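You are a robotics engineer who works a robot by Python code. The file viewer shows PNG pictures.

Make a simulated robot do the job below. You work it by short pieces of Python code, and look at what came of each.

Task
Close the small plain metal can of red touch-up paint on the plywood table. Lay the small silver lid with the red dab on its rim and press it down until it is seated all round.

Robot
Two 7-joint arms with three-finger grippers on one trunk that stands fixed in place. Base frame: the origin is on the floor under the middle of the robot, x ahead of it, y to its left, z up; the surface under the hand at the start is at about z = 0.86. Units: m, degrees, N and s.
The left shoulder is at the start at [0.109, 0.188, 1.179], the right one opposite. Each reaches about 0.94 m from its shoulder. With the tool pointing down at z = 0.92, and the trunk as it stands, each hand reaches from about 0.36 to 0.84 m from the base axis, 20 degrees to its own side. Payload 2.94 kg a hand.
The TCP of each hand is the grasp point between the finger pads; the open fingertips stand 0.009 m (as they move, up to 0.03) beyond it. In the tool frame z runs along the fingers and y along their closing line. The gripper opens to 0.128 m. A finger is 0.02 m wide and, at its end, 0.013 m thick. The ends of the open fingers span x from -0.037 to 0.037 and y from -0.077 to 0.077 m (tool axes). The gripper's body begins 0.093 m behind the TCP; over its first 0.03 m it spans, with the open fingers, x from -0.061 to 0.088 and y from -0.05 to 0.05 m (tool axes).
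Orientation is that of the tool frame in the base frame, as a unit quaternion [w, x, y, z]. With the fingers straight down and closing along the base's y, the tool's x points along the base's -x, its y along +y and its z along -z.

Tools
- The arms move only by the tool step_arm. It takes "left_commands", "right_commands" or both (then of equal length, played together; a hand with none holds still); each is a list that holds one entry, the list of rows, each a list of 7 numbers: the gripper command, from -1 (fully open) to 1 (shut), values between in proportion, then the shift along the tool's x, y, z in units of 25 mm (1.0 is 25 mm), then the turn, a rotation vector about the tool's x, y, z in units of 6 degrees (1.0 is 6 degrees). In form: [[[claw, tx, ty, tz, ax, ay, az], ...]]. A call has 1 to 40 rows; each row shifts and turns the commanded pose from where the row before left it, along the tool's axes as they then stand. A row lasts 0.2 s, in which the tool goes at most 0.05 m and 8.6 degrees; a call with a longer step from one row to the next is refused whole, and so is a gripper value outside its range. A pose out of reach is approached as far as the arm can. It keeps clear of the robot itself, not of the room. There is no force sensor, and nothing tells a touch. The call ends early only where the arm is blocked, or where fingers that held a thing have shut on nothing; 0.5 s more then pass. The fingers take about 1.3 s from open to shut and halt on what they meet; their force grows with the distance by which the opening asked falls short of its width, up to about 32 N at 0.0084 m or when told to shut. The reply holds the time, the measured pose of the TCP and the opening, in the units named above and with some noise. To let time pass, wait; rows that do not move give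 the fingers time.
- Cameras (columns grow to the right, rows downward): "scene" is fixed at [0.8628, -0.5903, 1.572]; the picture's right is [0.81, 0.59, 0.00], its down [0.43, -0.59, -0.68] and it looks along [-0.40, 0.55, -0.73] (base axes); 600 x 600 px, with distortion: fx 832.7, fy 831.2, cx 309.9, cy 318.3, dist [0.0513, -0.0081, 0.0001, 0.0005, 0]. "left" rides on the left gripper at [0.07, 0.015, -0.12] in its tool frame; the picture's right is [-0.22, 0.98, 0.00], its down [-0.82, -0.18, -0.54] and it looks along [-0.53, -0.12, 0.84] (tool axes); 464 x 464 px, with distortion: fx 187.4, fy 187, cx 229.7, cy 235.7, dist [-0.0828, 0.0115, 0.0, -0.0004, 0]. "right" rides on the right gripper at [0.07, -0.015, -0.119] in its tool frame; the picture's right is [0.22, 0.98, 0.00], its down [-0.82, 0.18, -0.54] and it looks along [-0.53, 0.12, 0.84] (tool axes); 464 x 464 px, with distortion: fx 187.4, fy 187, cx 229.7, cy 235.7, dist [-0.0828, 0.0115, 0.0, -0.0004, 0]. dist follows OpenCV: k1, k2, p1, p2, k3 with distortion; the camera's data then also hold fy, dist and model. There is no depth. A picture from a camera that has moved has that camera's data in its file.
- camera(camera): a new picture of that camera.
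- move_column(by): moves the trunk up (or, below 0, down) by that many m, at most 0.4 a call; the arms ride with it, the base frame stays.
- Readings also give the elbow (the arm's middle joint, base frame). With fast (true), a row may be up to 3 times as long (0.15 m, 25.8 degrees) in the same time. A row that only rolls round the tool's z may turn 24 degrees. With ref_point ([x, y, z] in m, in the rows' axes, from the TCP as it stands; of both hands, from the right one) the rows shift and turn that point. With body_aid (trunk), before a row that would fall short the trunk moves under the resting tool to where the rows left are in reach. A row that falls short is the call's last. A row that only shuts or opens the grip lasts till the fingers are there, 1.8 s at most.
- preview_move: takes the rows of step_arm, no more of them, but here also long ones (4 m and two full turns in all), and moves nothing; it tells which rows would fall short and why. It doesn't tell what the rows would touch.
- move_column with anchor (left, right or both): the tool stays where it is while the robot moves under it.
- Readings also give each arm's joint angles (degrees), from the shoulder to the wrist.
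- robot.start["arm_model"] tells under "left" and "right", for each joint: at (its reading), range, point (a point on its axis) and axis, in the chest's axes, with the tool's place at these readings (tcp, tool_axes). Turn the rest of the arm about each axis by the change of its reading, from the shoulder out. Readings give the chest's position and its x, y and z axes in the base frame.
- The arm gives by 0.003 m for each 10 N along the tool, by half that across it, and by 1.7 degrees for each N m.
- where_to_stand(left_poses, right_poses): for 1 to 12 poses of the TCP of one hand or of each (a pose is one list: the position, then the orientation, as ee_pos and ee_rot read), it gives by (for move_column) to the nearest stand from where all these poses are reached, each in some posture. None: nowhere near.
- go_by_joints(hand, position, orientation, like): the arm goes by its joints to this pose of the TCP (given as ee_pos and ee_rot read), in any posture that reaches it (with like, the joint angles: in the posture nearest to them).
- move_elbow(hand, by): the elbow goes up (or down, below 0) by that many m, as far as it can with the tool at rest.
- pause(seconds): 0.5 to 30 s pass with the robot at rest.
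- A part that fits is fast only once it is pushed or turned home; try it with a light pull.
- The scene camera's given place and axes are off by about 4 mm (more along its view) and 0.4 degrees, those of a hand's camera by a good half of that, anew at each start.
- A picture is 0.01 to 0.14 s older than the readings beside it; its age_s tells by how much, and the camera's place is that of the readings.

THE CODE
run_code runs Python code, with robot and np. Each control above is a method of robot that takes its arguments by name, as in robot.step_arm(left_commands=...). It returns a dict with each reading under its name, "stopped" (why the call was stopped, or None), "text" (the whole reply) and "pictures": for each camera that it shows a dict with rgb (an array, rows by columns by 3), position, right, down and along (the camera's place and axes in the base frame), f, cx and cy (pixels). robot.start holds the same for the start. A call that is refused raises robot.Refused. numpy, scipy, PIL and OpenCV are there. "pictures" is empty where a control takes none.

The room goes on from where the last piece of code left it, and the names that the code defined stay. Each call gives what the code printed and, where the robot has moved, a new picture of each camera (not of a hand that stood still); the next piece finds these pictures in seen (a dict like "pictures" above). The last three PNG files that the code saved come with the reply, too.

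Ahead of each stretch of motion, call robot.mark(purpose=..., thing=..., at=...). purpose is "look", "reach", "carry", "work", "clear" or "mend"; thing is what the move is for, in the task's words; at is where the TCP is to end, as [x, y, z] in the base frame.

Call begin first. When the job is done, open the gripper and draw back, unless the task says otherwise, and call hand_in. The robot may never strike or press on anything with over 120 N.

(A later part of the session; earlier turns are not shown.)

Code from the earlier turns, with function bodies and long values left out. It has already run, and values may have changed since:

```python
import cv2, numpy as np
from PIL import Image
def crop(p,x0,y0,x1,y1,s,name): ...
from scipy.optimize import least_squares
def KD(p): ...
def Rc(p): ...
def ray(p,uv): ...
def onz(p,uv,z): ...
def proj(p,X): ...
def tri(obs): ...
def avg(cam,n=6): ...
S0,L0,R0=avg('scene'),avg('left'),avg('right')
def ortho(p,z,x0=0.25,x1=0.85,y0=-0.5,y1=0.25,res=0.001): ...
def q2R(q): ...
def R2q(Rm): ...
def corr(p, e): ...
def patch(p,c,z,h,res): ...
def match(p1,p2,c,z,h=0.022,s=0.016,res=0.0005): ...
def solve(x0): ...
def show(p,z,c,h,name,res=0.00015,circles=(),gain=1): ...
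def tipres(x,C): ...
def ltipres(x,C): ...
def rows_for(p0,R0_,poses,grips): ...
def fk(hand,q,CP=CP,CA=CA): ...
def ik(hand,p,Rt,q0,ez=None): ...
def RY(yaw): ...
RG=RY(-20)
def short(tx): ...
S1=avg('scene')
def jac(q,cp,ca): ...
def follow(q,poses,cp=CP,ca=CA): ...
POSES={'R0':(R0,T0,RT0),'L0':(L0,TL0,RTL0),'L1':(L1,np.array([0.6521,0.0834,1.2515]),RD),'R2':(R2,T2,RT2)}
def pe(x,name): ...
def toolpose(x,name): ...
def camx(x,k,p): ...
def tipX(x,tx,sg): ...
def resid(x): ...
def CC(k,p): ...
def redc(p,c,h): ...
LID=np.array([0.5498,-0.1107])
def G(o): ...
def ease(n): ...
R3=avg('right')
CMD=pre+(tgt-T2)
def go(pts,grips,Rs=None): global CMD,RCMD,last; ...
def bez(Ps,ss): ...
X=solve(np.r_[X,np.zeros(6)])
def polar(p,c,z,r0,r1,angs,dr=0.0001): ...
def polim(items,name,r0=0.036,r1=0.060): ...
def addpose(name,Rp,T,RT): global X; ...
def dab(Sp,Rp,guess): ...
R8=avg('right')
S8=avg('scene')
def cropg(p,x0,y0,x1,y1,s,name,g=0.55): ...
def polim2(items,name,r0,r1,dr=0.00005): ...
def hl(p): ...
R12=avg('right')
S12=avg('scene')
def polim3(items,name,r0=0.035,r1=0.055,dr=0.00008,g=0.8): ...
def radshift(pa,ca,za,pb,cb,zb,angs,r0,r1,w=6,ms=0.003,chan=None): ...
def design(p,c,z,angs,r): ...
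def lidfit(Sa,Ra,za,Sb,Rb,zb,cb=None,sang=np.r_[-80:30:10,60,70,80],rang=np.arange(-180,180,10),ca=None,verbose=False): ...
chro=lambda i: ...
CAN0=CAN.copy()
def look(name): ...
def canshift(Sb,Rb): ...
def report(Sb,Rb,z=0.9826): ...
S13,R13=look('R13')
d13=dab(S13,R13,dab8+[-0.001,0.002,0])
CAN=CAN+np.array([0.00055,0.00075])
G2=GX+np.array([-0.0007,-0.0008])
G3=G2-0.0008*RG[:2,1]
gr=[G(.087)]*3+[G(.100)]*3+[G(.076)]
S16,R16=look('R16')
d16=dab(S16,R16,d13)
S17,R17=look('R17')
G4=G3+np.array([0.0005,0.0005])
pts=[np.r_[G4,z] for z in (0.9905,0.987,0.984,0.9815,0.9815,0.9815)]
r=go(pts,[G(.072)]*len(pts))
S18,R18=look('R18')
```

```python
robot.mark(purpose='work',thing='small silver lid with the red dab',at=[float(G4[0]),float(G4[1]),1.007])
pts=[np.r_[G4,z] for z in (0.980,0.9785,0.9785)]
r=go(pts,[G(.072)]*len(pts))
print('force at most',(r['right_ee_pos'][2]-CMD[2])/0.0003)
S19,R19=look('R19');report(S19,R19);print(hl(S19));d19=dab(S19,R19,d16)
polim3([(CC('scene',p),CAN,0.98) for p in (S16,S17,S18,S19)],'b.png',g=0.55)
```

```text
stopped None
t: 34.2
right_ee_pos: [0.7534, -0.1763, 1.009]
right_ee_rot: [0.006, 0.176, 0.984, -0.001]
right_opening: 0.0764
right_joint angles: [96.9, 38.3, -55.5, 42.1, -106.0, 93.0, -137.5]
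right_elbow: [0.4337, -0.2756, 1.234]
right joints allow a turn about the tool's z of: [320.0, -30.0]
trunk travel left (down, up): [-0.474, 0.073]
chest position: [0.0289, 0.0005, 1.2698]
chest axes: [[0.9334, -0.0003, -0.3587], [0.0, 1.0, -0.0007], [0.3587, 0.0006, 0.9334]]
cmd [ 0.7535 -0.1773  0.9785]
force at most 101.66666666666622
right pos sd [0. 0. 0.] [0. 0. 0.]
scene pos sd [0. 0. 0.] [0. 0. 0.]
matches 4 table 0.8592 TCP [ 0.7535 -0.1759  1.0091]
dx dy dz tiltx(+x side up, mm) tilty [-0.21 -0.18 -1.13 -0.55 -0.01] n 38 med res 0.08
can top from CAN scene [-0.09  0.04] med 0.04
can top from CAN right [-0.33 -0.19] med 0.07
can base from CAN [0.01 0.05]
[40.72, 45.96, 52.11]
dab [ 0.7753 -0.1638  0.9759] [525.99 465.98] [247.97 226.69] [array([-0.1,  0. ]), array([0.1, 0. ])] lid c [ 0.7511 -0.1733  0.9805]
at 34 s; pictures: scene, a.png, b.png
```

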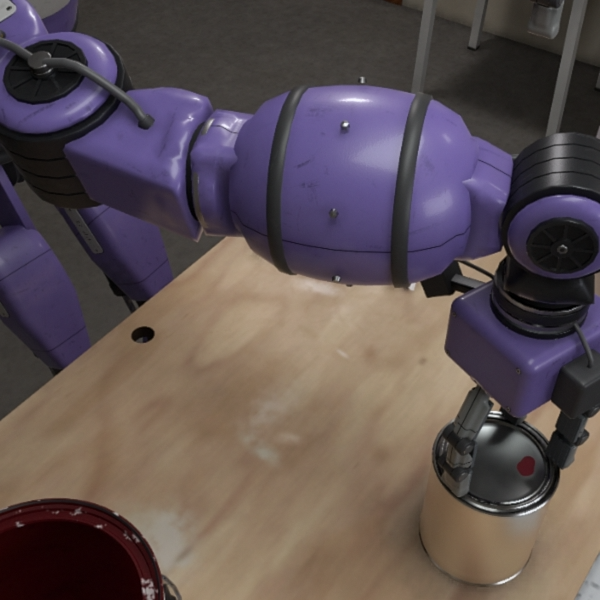

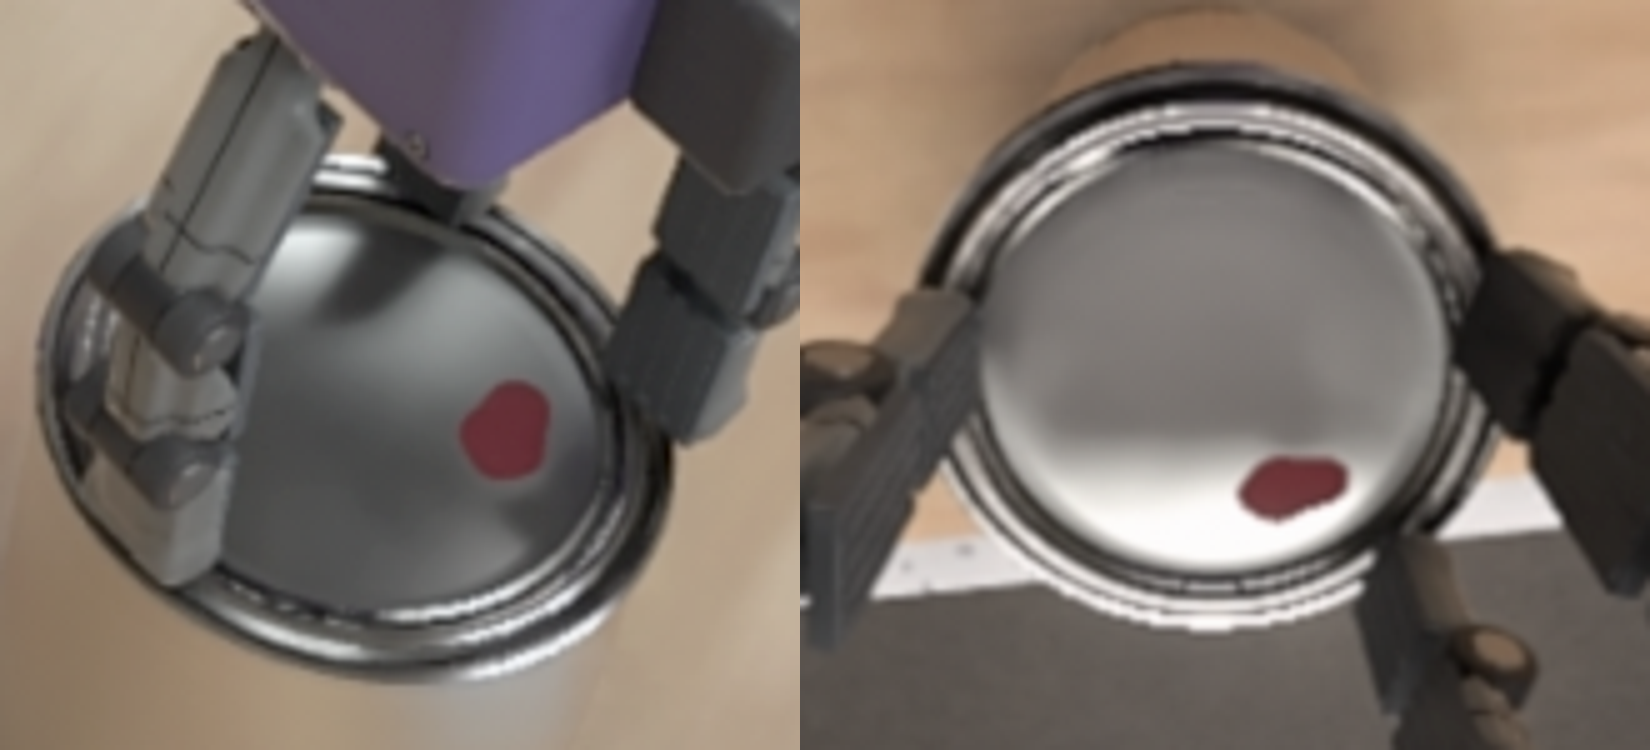

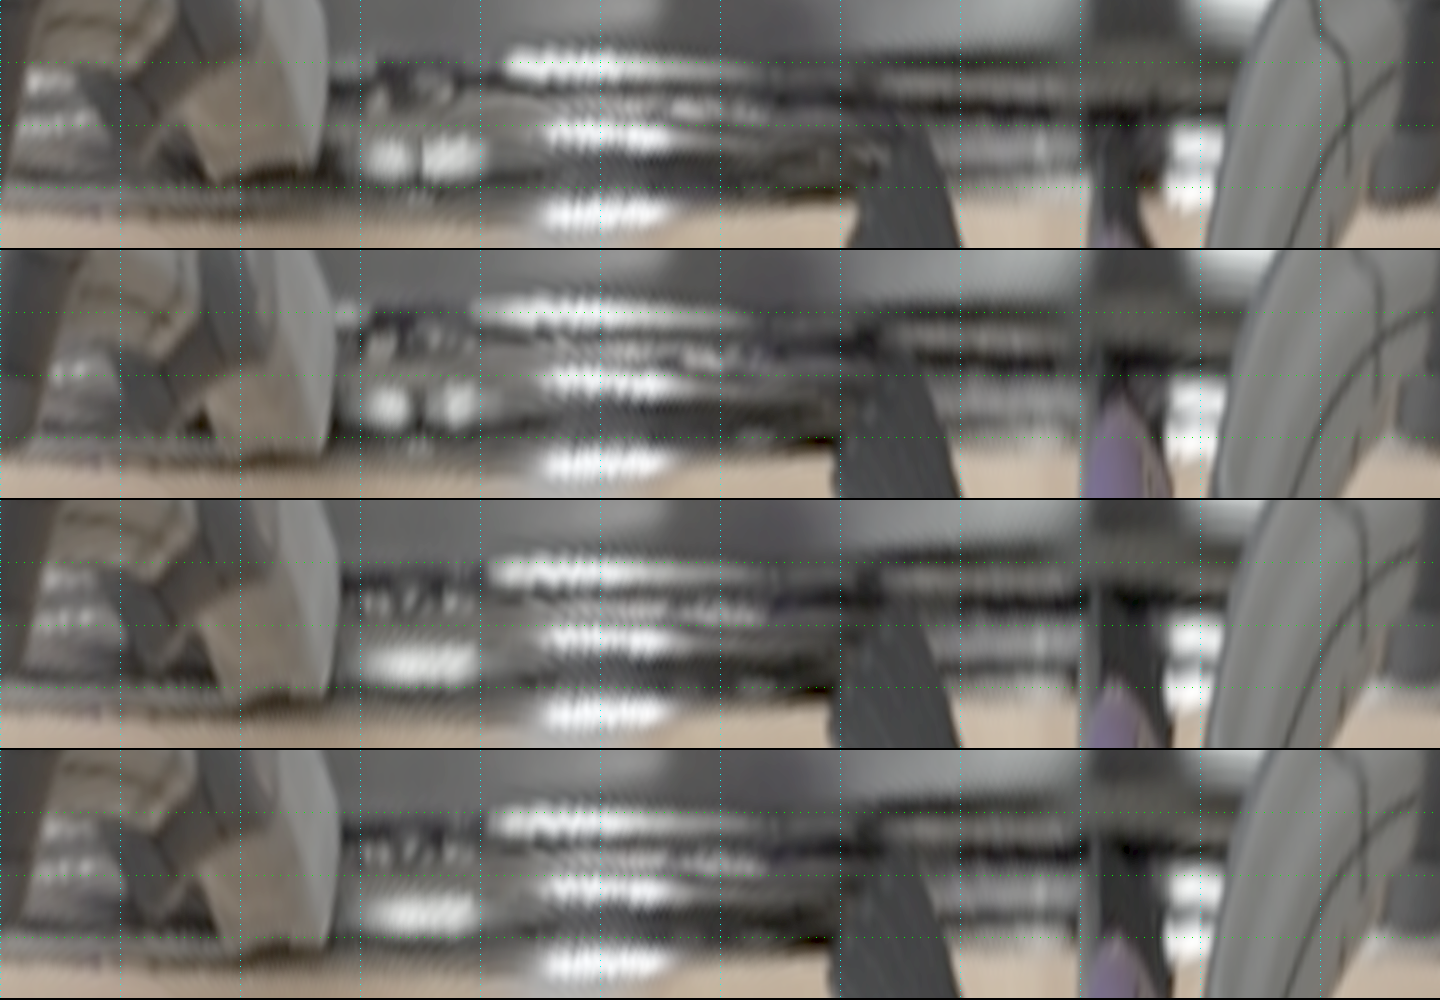

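```python
robot.mark(purpose='work',thing='small silver lid with the red dab',at=[float(G2[0]),float(G2[1]),1.013])
pts=[np.r_[G4,z] for z in (0.985,0.993,1.001,1.008,1.013)]+[np.r_[G2,1.014],np.r_[G2,1.014]]
gr=[G(.072),G(.072),G(.075),G(.075),G(.075),G(.075),G(.101)]
r=go(pts,gr)
S20,R20=look('R20');report(S20,R20);print(hl(S20));d20=dab(S20,R20,d16)
polim3([(CC('scene',S16),CAN,0.98),(CC('scene',S20),CAN,0.98),(CC('right',R16),CAN,0.98),(CC('right',R20),CAN,0.98)],'b.png',g=0.7)
```

```text
stopped None
t: 36.9
right_ee_pos: [0.7534, -0.1782, 1.0127]
right_ee_rot: [0.0, 0.175, 0.984, -0.001]
right_opening: 0.1003
right_joint angles: [97.1, 39.2, -55.7, 43.8, -105.2, 94.1, -136.6]
right_elbow: [0.4355, -0.2798, 1.2381]
right joints allow a turn about the tool's z of: [310.0, -30.0]
trunk travel left (down, up): [-0.474, 0.073]
chest position: [0.0345, 0.0003, 1.2693]
chest axes: [[0.9316, 0.0, -0.3634], [0.0, 1.0, 0.0001], [0.3634, -0.0001, 0.9316]]
cmd [ 0.7533 -0.177   1.014 ]
right pos sd [0. 0. 0.] [0. 0. 0.]
scene pos sd [0. 0. 0.] [0. 0. 0.]
matches 4 table 0.8592 TCP [ 0.7535 -0.1785  1.0132]
dx dy dz tiltx(+x side up, mm) tilty [-0.05  0.19 -1.75 -0.01  0.12] n 49 med res 0.05
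can top from CAN scene [-0.05  0.12] med 0.03
can top from CAN right [-0.23  0.4 ] med 0.1
can base from CAN [0.02 0.08]
[40.7, 45.95, 52.06]
dab [ 0.7754 -0.1632  0.9755] [526.06 465.89] [248.57 225.  ] [array([ 0.1, -0. ]), array([-0.1, -0.1])] lid c [ 0.7512 -0.1727  0.9801]
at 37 s; pictures: scene, right, left, a.png, b.png
```

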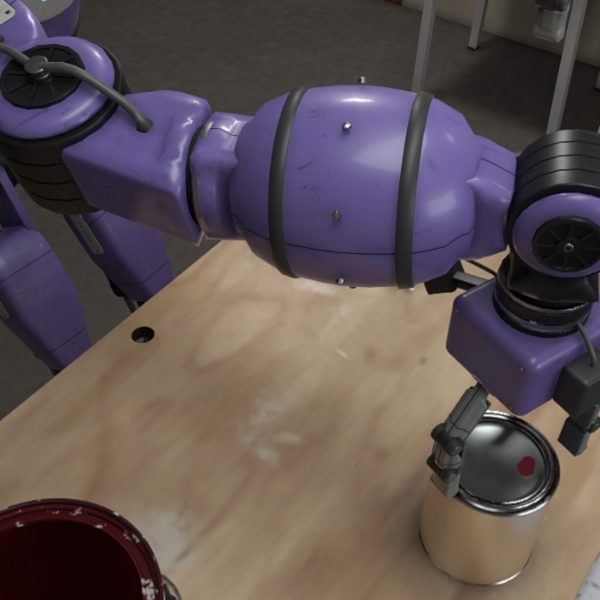

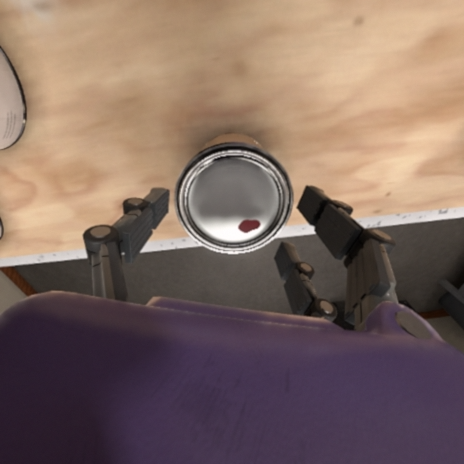

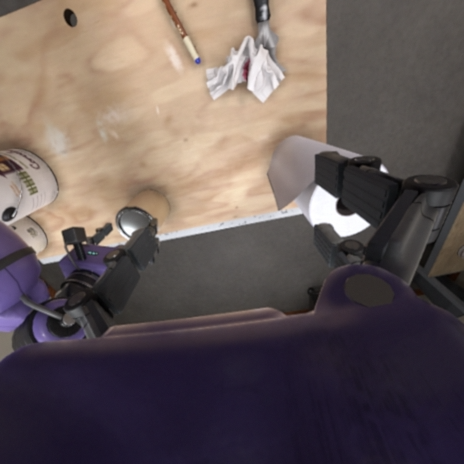

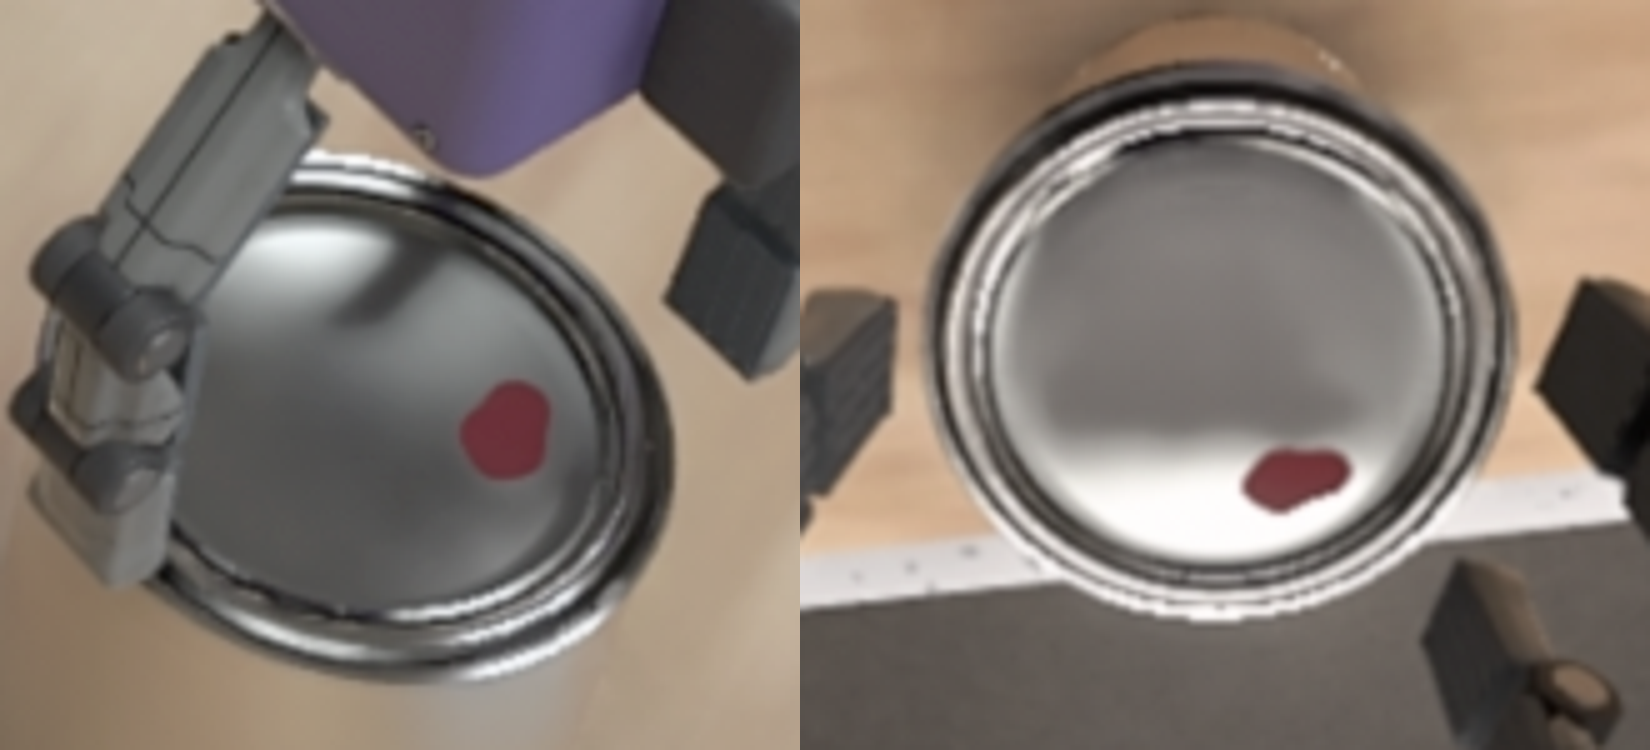

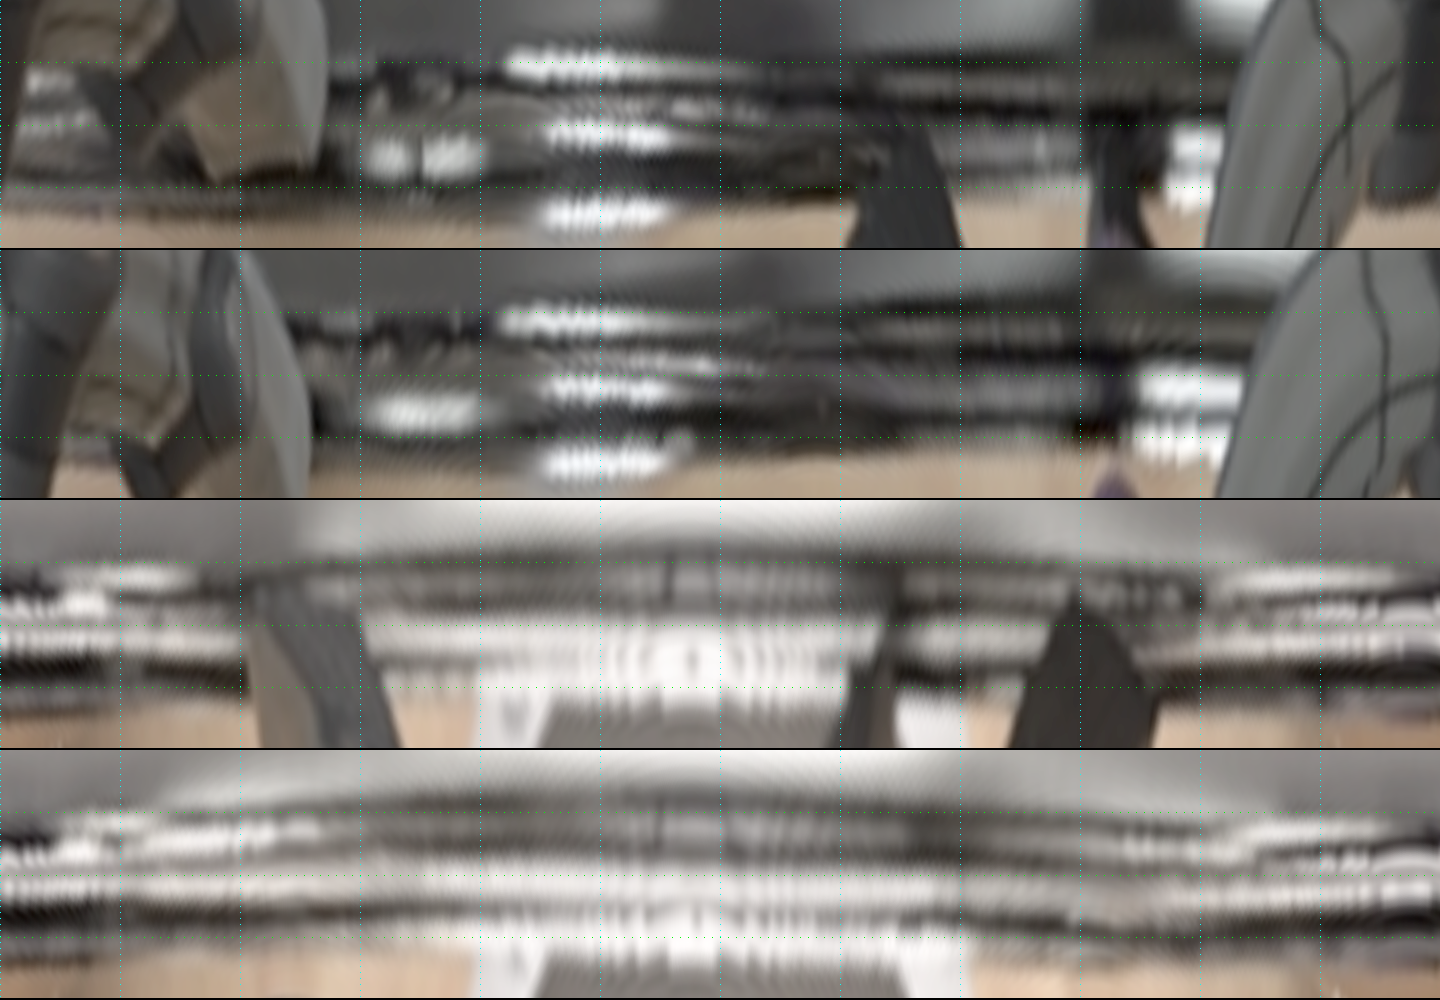

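```python
def rel(Rp,zl,ang):
    p=CC('right',Rp);p0=CC('right',R20)
    o=radshift(p0,CAN,0.9812,p,CAN,0.9812,ang,0.0375,0.0465);o=o[o[:,2]>0.8]
    A=design(p,CAN,0.9812,o[:,0],0.043)[:,:3]
    a=least_squares(lambda x:A@x-o[:,1]*1000,np.zeros(3),loss='soft_l1',f_scale=0.1).x
    an=np.r_[-180:-130:5,-85:-65:5,55:75:5,120:180:5]
    o=radshift(p0,CAN,0.98,p,CAN,0.98,an,0.049,0.055,chan=chro,w=3);o2=radshift(p0,CAN,0.98,p,CAN,0.98,np.arange(-35,20,5),0.0505,0.056,w=3,ms=0.0015)
    o=np.vstack([o,o2]);o=o[o[:,2]>0.9]
    A=design(p,CAN,0.98,o[:,0],0.052)[:,:3]
    b=least_squares(lambda x:A@x-o[:,1]*1000,np.zeros(3),loss='soft_l1',f_scale=0.1).x
    return a,b
ang=np.r_[-180:-130:5,-85:25:5,55:70:5,125:180:5]
def ext(o): return 29.5-(57-np.sqrt(57**2-(o/2-19.6)**2))
for nm,o in (('R7',90.4),('R8',102.7),('R12',101.8),('R13',90),('R16',76.4),('R17',78.9),('R18',76.4),('R19',76.4)):
    a,b=rel(POSES[nm][0],0,ang);z=toolpose(X,nm)[0][2]*1000
    print(nm,'lid',a.round(2),'can',b.round(2),'lid-can',(a-b).round(2),'tips rel. can',round(z-b[2]-ext(o),2),'tips rel. lid',round(z-a[2]-ext(o),2))
Image.fromarray(np.vstack([np.hstack([cropg(p,435,465,485,510,8,None,0.55) for p in (S13,S17,S19)]),np.hstack([cropg(p,535,435,585,480,8,None,0.55) for p in (S13,S17,S19)])])).save('a.png')
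```

```text
R7 lid [1.28 0.77 3.39] can [ 0.28  0.27 -0.02] lid-can [1.   0.5  3.41] tips rel. can 980.73 tips rel. lid 977.32
R8 lid [0.2  0.26 1.82] can [0.36 0.06 0.47] lid-can [-0.15  0.2   1.35] tips rel. can 1002.34 tips rel. lid 1000.99
R12 lid [1.77 0.9  0.97] can [-0.03 -0.83 -0.37] lid-can [1.8  1.73 1.34] tips rel. can 991.61 tips rel. lid 990.28
R13 lid [ 0.15 -0.08  0.87] can [ 0.3  -0.09 -0.45] lid-can [-0.15  0.01  1.33] tips rel. can 981.36 tips rel. lid 980.03
R16 lid [-0.14 -0.44  0.66] can [-0.1  -0.13 -0.59] lid-can [-0.05 -0.31  1.25] tips rel. can 990.8 tips rel. lid 989.55
R17 lid [-0.15 -0.24  0.73] can [ 0.01 -0.27 -0.42] lid-can [-0.16  0.03  1.15] tips rel. can 983.03 tips rel. lid 981.88
R18 lid [-0.05 -0.57  0.06] can [-0.06 -0.63  0.08] lid-can [ 0.01  0.07 -0.02] tips rel. can 982.78 tips rel. lid 982.8
R19 lid [-0.07 -0.57  0.04] can [-0.09 -0.64  0.07] lid-can [ 0.02  0.07 -0.03] tips rel. can 982.62 tips rel. lid 982.65
at 37 s; pictures: a.png
```

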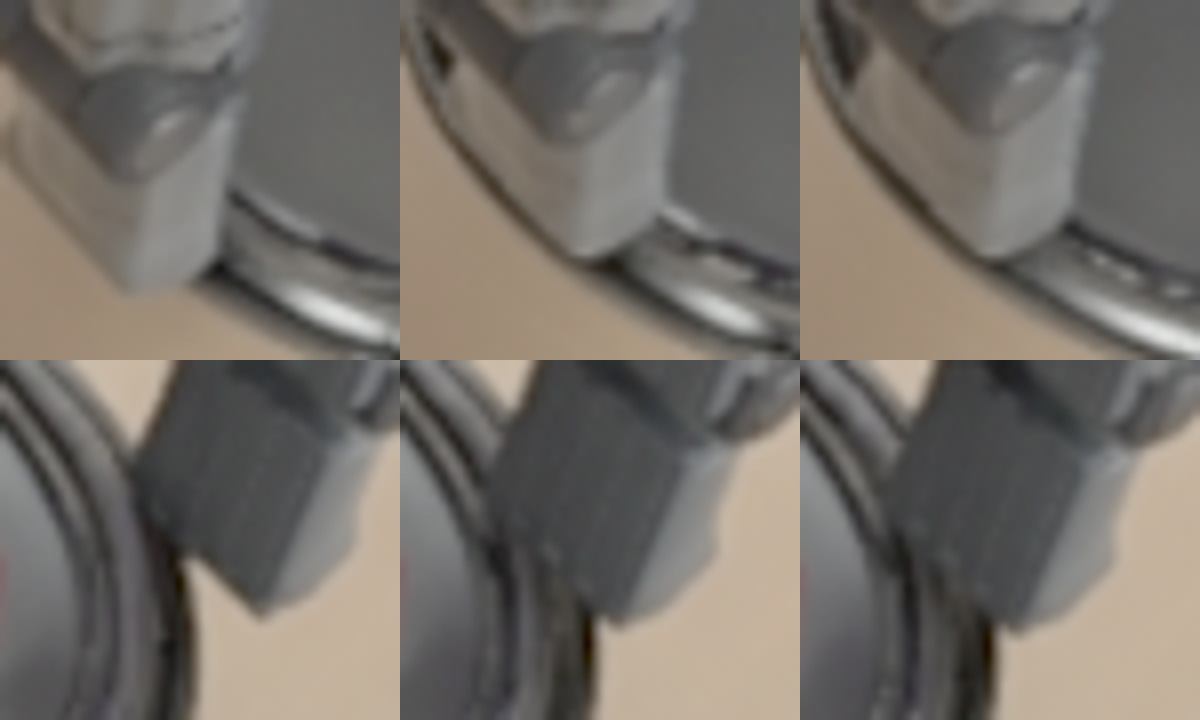

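```python
robot.mark(purpose='work',thing='small silver lid with the red dab',at=[float(G2[0]),float(G2[1]),1.007])
G5=G2+np.array([0.0002,0.0004])
r=go([np.r_[G5,z] for z in (1.009,1.005,1.0036,1.0036)],[G(.101)]*3+[G(.086)])
S21,R21=look('R21');a,b=rel(R21,0,ang);print('lid-can',(a-b).round(2),'can',b.round(2),hl(S21))
if r['right_opening']>0.0885 and r['stopped'] is None:
    r=go([np.r_[G5,z] for z in (1.0056,1.0076)],[G(.086)]*2)
    S22,R22=look('R22');a,b=rel(R22,0,ang);print('lid-can',(a-b).round(2),'can',b.round(2),hl(S22));report(S22,R22,0.9813)
else: report(S21,R21,0.9813)
```

```text
stopped None
t: 38.4
right_ee_pos: [0.7541, -0.177, 1.0051]
right_ee_rot: [0.0, 0.175, 0.984, 0.0]
right_opening: 0.0897
right_joint angles: [96.6, 38.8, -55.8, 43.2, -105.3, 93.2, -136.8]
right_elbow: [0.435, -0.2828, 1.2315]
right joints allow a turn about the tool's z of: [310.0, -30.0]
trunk travel left (down, up): [-0.474, 0.073]
chest position: [0.034, 0.0005, 1.2694]
chest axes: [[0.9319, 0.0, -0.3628], [0.0, 1.0, -0.0001], [0.3628, 0.0001, 0.9319]]
cmd [ 0.7535 -0.1766  1.0036]
right pos sd [0. 0. 0.] [0. 0. 0.]
scene pos sd [0. 0. 0.] [0. 0. 0.]
matches 4 table 0.8592 TCP [ 0.7547 -0.1771  1.0062]
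lid-can [ 0.04 -0.01  0.01] can [ 0.53  0.25 -0.77] [40.61, 45.83, 52.0]
stopped None
t: 39.0
right_ee_pos: [0.754, -0.177, 1.0051]
right_ee_rot: [0.0, 0.176, 0.984, 0.0]
right_opening: 0.0897
right_joint angles: [96.5, 39.1, -55.8, 43.9, -105.2, 93.3, -136.5]
right_elbow: [0.4288, -0.2809, 1.2306]
right joints allow a turn about the tool's z of: [310.0, -30.0]
trunk travel left (down, up): [-0.474, 0.073]
chest position: [0.0349, 0.0005, 1.2691]
chest axes: [[0.9314, 0.0, -0.364], [0.0, 1.0, -0.0001], [0.364, 0.0001, 0.9314]]
cmd [ 0.7535 -0.1766  1.0076]
right pos sd [0. 0. 0.] [0. 0. 0.]
scene pos sd [0. 0. 0.] [0. 0. 0.]
matches 4 table 0.8592 TCP [ 0.7546 -0.1771  1.0062]
lid-can [ 0.07 -0.06 -0.04] can [ 0.54  0.25 -0.73] [40.54, 45.79, 51.94]
dx dy dz tiltx(+x side up, mm) tilty [ 0.17  0.62 -0.2  -0.63 -0.17] n 43 med res 0.13
can top from CAN scene [0.17 0.58] med 0.03
can top from CAN right [0.29 0.62] med 0.14
can base from CAN [0.24 0.63]
at 39 s; pictures: scene, right, a.png
```

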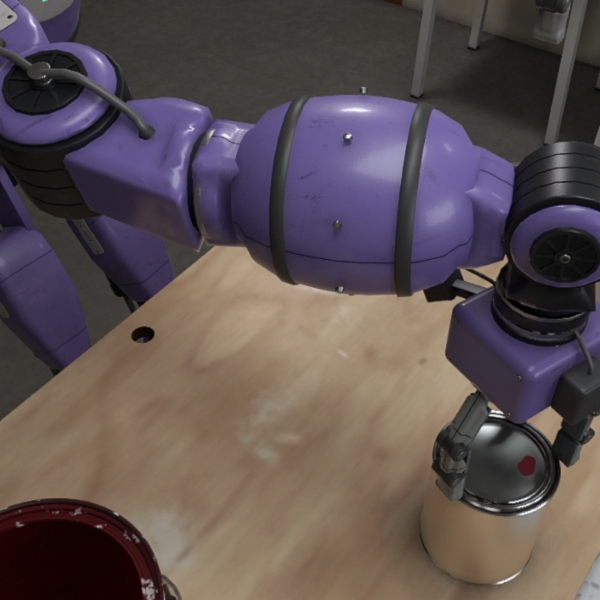

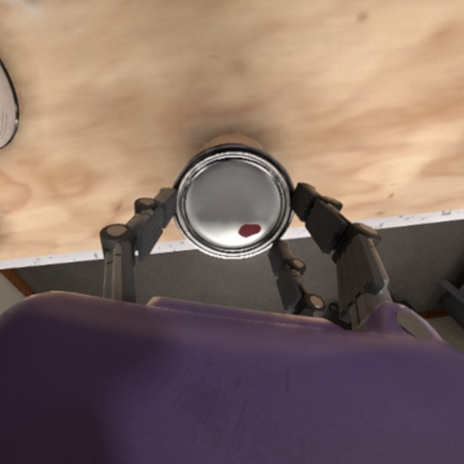

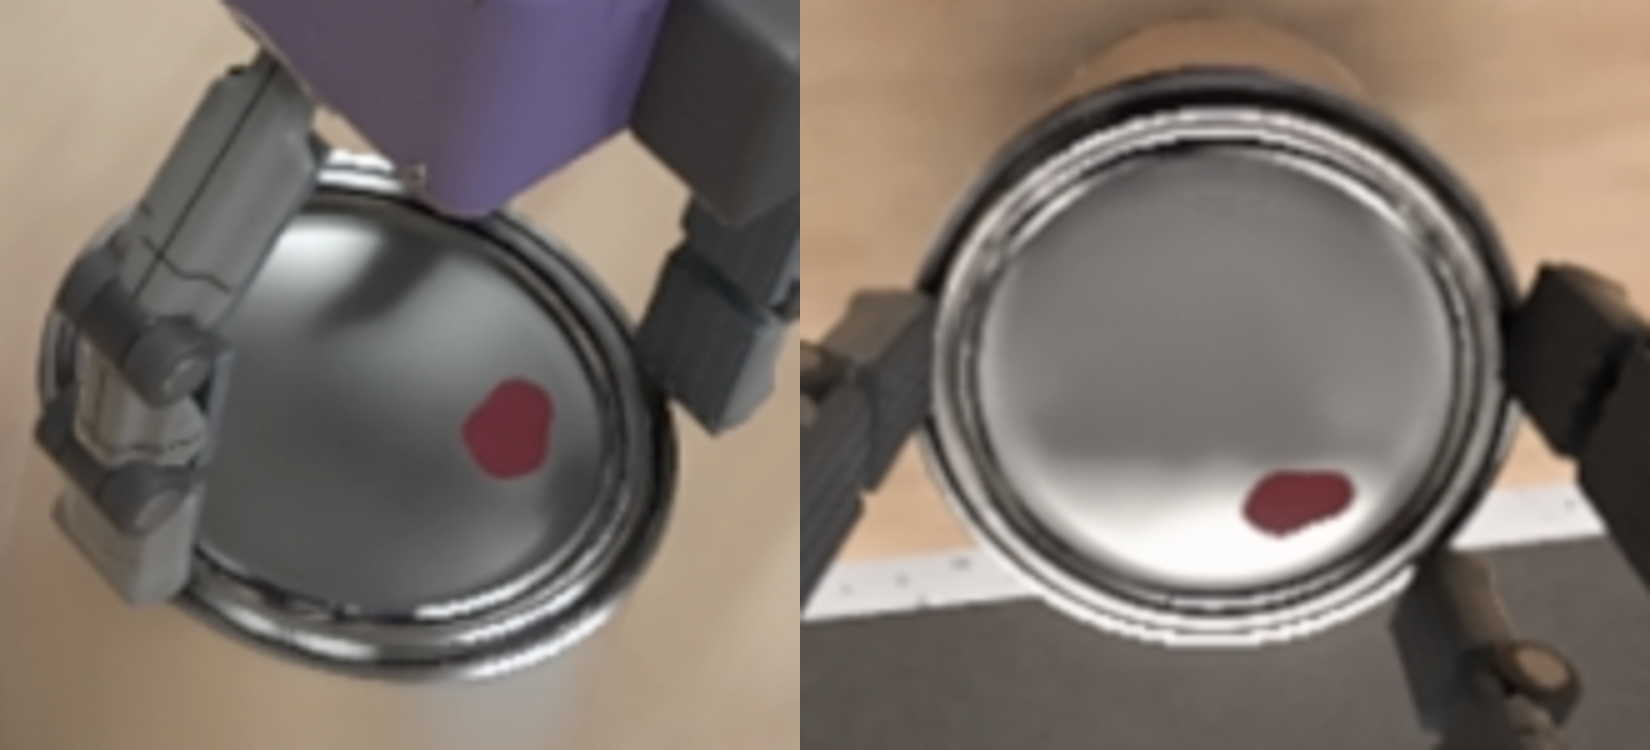

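```python
p20=CC('right',R20);_,Rt20=toolpose(X,'R20')
p3=CC('right',R3);T3t,R3t=toolpose(X,'R3')
tcp_in_cam=Rc(p3)@(T3t-p3['position']);tool_in_cam=Rc(p3)@R3t
for nm,o in (('R7',90.4),('R13',90),('R17',78.9),('R18',76.4),('R19',76.4),('R21',89.7),('R22',89.7)):
    p=CC('right',POSES[nm][0]);a,b=rel(POSES[nm][0],0,ang)
    T=p['position']+Rc(p).T@tcp_in_cam;Rt=Rc(p).T@tool_in_cam
    tz=[(T+Rt@np.array([x,s*o/2000,ext(o)/1000]))[2]*1000 for x,s in ((0,-1),(0.022,1),(-0.022,1))]
    print(nm,'TCP',T.round(4),'tips rel can',np.round(np.array(tz)-b[2],1),'rel lid',np.round(np.array(tz)-a[2],1))
print('tilt vs loose level poses');lidfit(S8,R8,0.9826,S20,R20,0.9813,ca=CAN0,cb=CAN);lidfit(S12,R12,0.9826,S20,R20,0.9813,ca=CAN+[0.0015,0.001],cb=CAN)
print('vs lid on table');lidfit(S0,R3,0.8668,S20,R20,0.9813,ca=LID+[0,0.0005],cb=CAN)
```

```text
R7 TCP [ 0.7531 -0.1758  1.0048] tips rel can [981.4 981.4 981.3] rel lid [978.  977.9 977.9]
R13 TCP [ 0.7521 -0.177   1.0042] tips rel can [981.1 981.  981.2] rel lid [979.7 979.7 979.8]
R17 TCP [ 0.7512 -0.178   1.0093] tips rel can [983.4 984.  984.3] rel lid [982.2 982.8 983.1]
R18 TCP [ 0.7515 -0.1772  1.0092] tips rel can [982.7 982.5 983.1] rel lid [982.7 982.5 983.1]
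R19 TCP [ 0.7515 -0.1771  1.0091] tips rel can [982.6 982.4 983. ] rel lid [982.6 982.4 983. ]
R21 TCP [ 0.7522 -0.1768  1.0038] tips rel can [980.9 981.1 981.1] rel lid [980.9 981.1 981.1]
R22 TCP [ 0.7521 -0.1768  1.0039] tips rel can [981.  981.2 981.2] rel lid [981.  981.2 981.2]
tilt vs loose level poses
dx dy dz tiltx(+x side up, mm) tilty [-0.05  0.19 -0.39 -0.09  0.12] n 49 med res 0.05
dx dy dz tiltx(+x side up, mm) tilty [-0.04  0.09  0.   -0.07  0.09] n 47 med res 0.09
vs lid on table
dx dy dz tiltx(+x side up, mm) tilty [-0.55 -0.25 -0.56  0.66  1.15] n 39 med res 0.15
at 39 s; pictures: none, as the robot has not moved
```

```python
c0=CMD.copy()
for e in (np.array([0.63,-0.17,1.09]),np.array([0.63,-0.17,1.07]),np.array([0.62,-0.17,1.05])):
    pts=[c0]+bez([c0,c0+[0,0,0.03],c0+[-0.04,0,0.05],e],ease(8))
    gr=[G(.104)]+[-1]*8
    tx=robot.preview_move(right_commands=[rows_for(CMD,RG,[(p,RG) for p in pts],gr)])['text'];print(e,tx)
    if 'every row' in tx:
        robot.mark(purpose='clear',thing='small silver lid with the red dab',at=[float(a) for a in e])
        r=go(pts,gr);break
S23,R23=look('R23');print(hl(S20),hl(S22),hl(S23));canshift(S23,R23)
Image.fromarray(np.hstack([cropg(p,410,400,570,600,4,None,0.8) for p in (S0,S23)])).save('a.png')
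Image.fromarray(np.clip(3*np.abs(S23['rgb'].astype(int)-S1['rgb']),0,255).astype(np.uint8)).save('b.png')
Image.fromarray(robot.camera(camera='left')['pictures']['left']['rgb']).save('c.png')
```

```text
[ 0.63 -0.17  1.09] every row is in reach
stopped None
t: 41.9
right_ee_pos: [0.6301, -0.1702, 1.088]
right_ee_rot: [0.003, 0.175, 0.985, -0.001]
right_opening: 0.1281
right_joint angles: [92.6, 58.3, -52.5, 87.0, -94.6, 102.3, -112.2]
right_elbow: [0.3837, -0.3944, 1.2577]
right joints allow a turn about the tool's z of: [280.0, -60.0]
trunk travel left (down, up): [-0.474, 0.073]
chest position: [0.0351, -0.0008, 1.2686]
chest axes: [[0.9312, 0.0, -0.3646], [0.0, 1.0, 0.0], [0.3646, 0.0, 0.9312]]
cmd [ 0.63 -0.17  1.09]
right pos sd [0. 0. 0.] [0. 0. 0.]
scene pos sd [0. 0. 0.] [0. 0. 0.]
matches 9 table 0.8592 TCP [ 0.6299 -0.1699  1.0879]
[40.64, 45.89, 51.99] [40.55, 45.81, 51.96] [40.45, 45.73, 51.86]
can top from CAN scene [-0.01  0.23] med 0.03
can top from CAN right [-0.86  0.09] med 0.27
can base from CAN [-0.06  0.26]
at 42 s; pictures: scene, right, a.png, b.png, c.png
```

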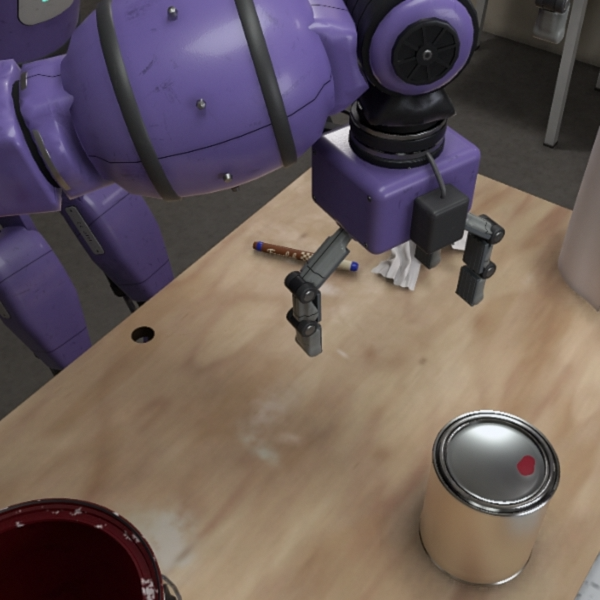

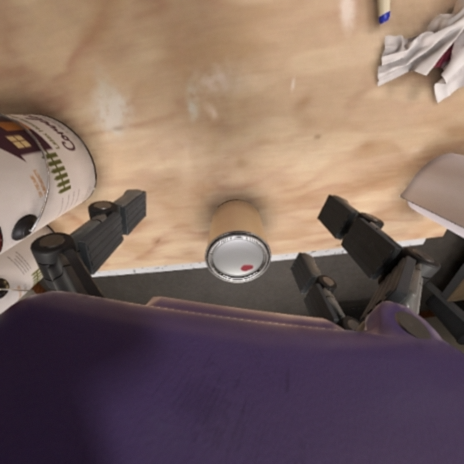

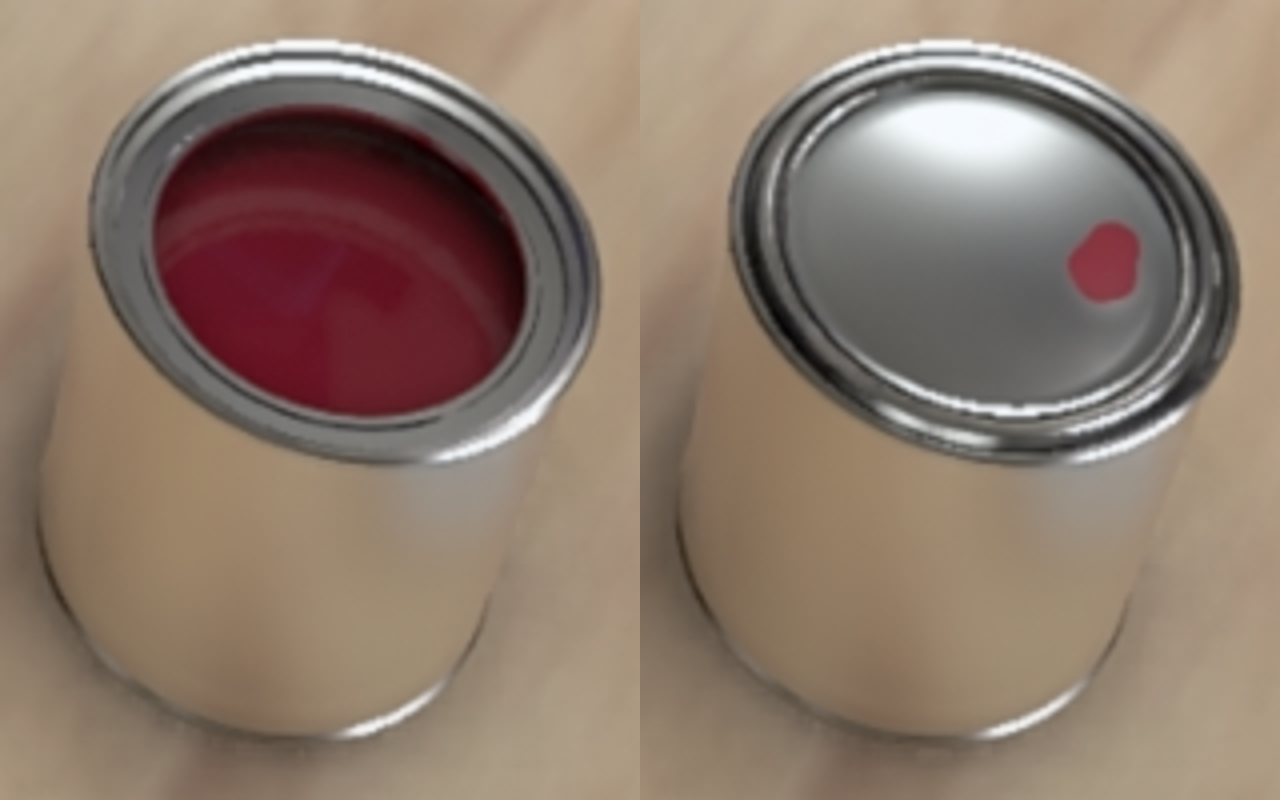

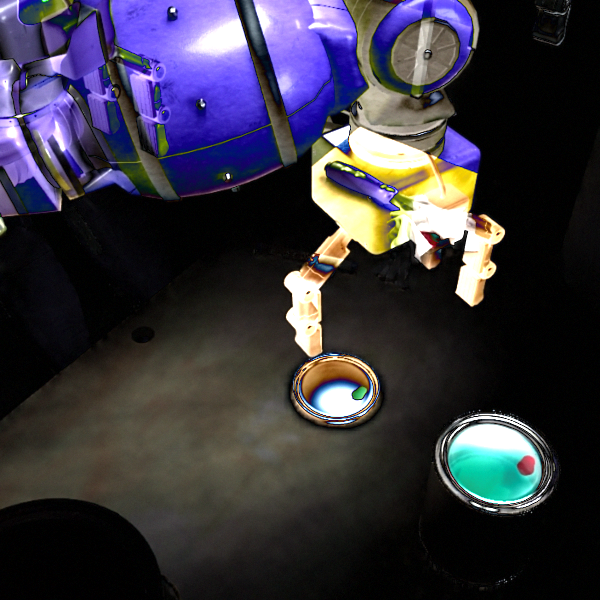

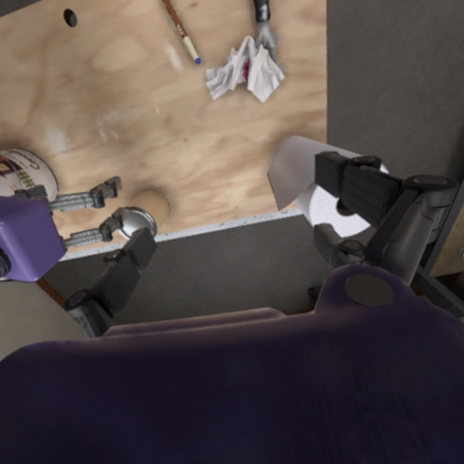

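Request:
hand_in()

```text
Handed in.
```

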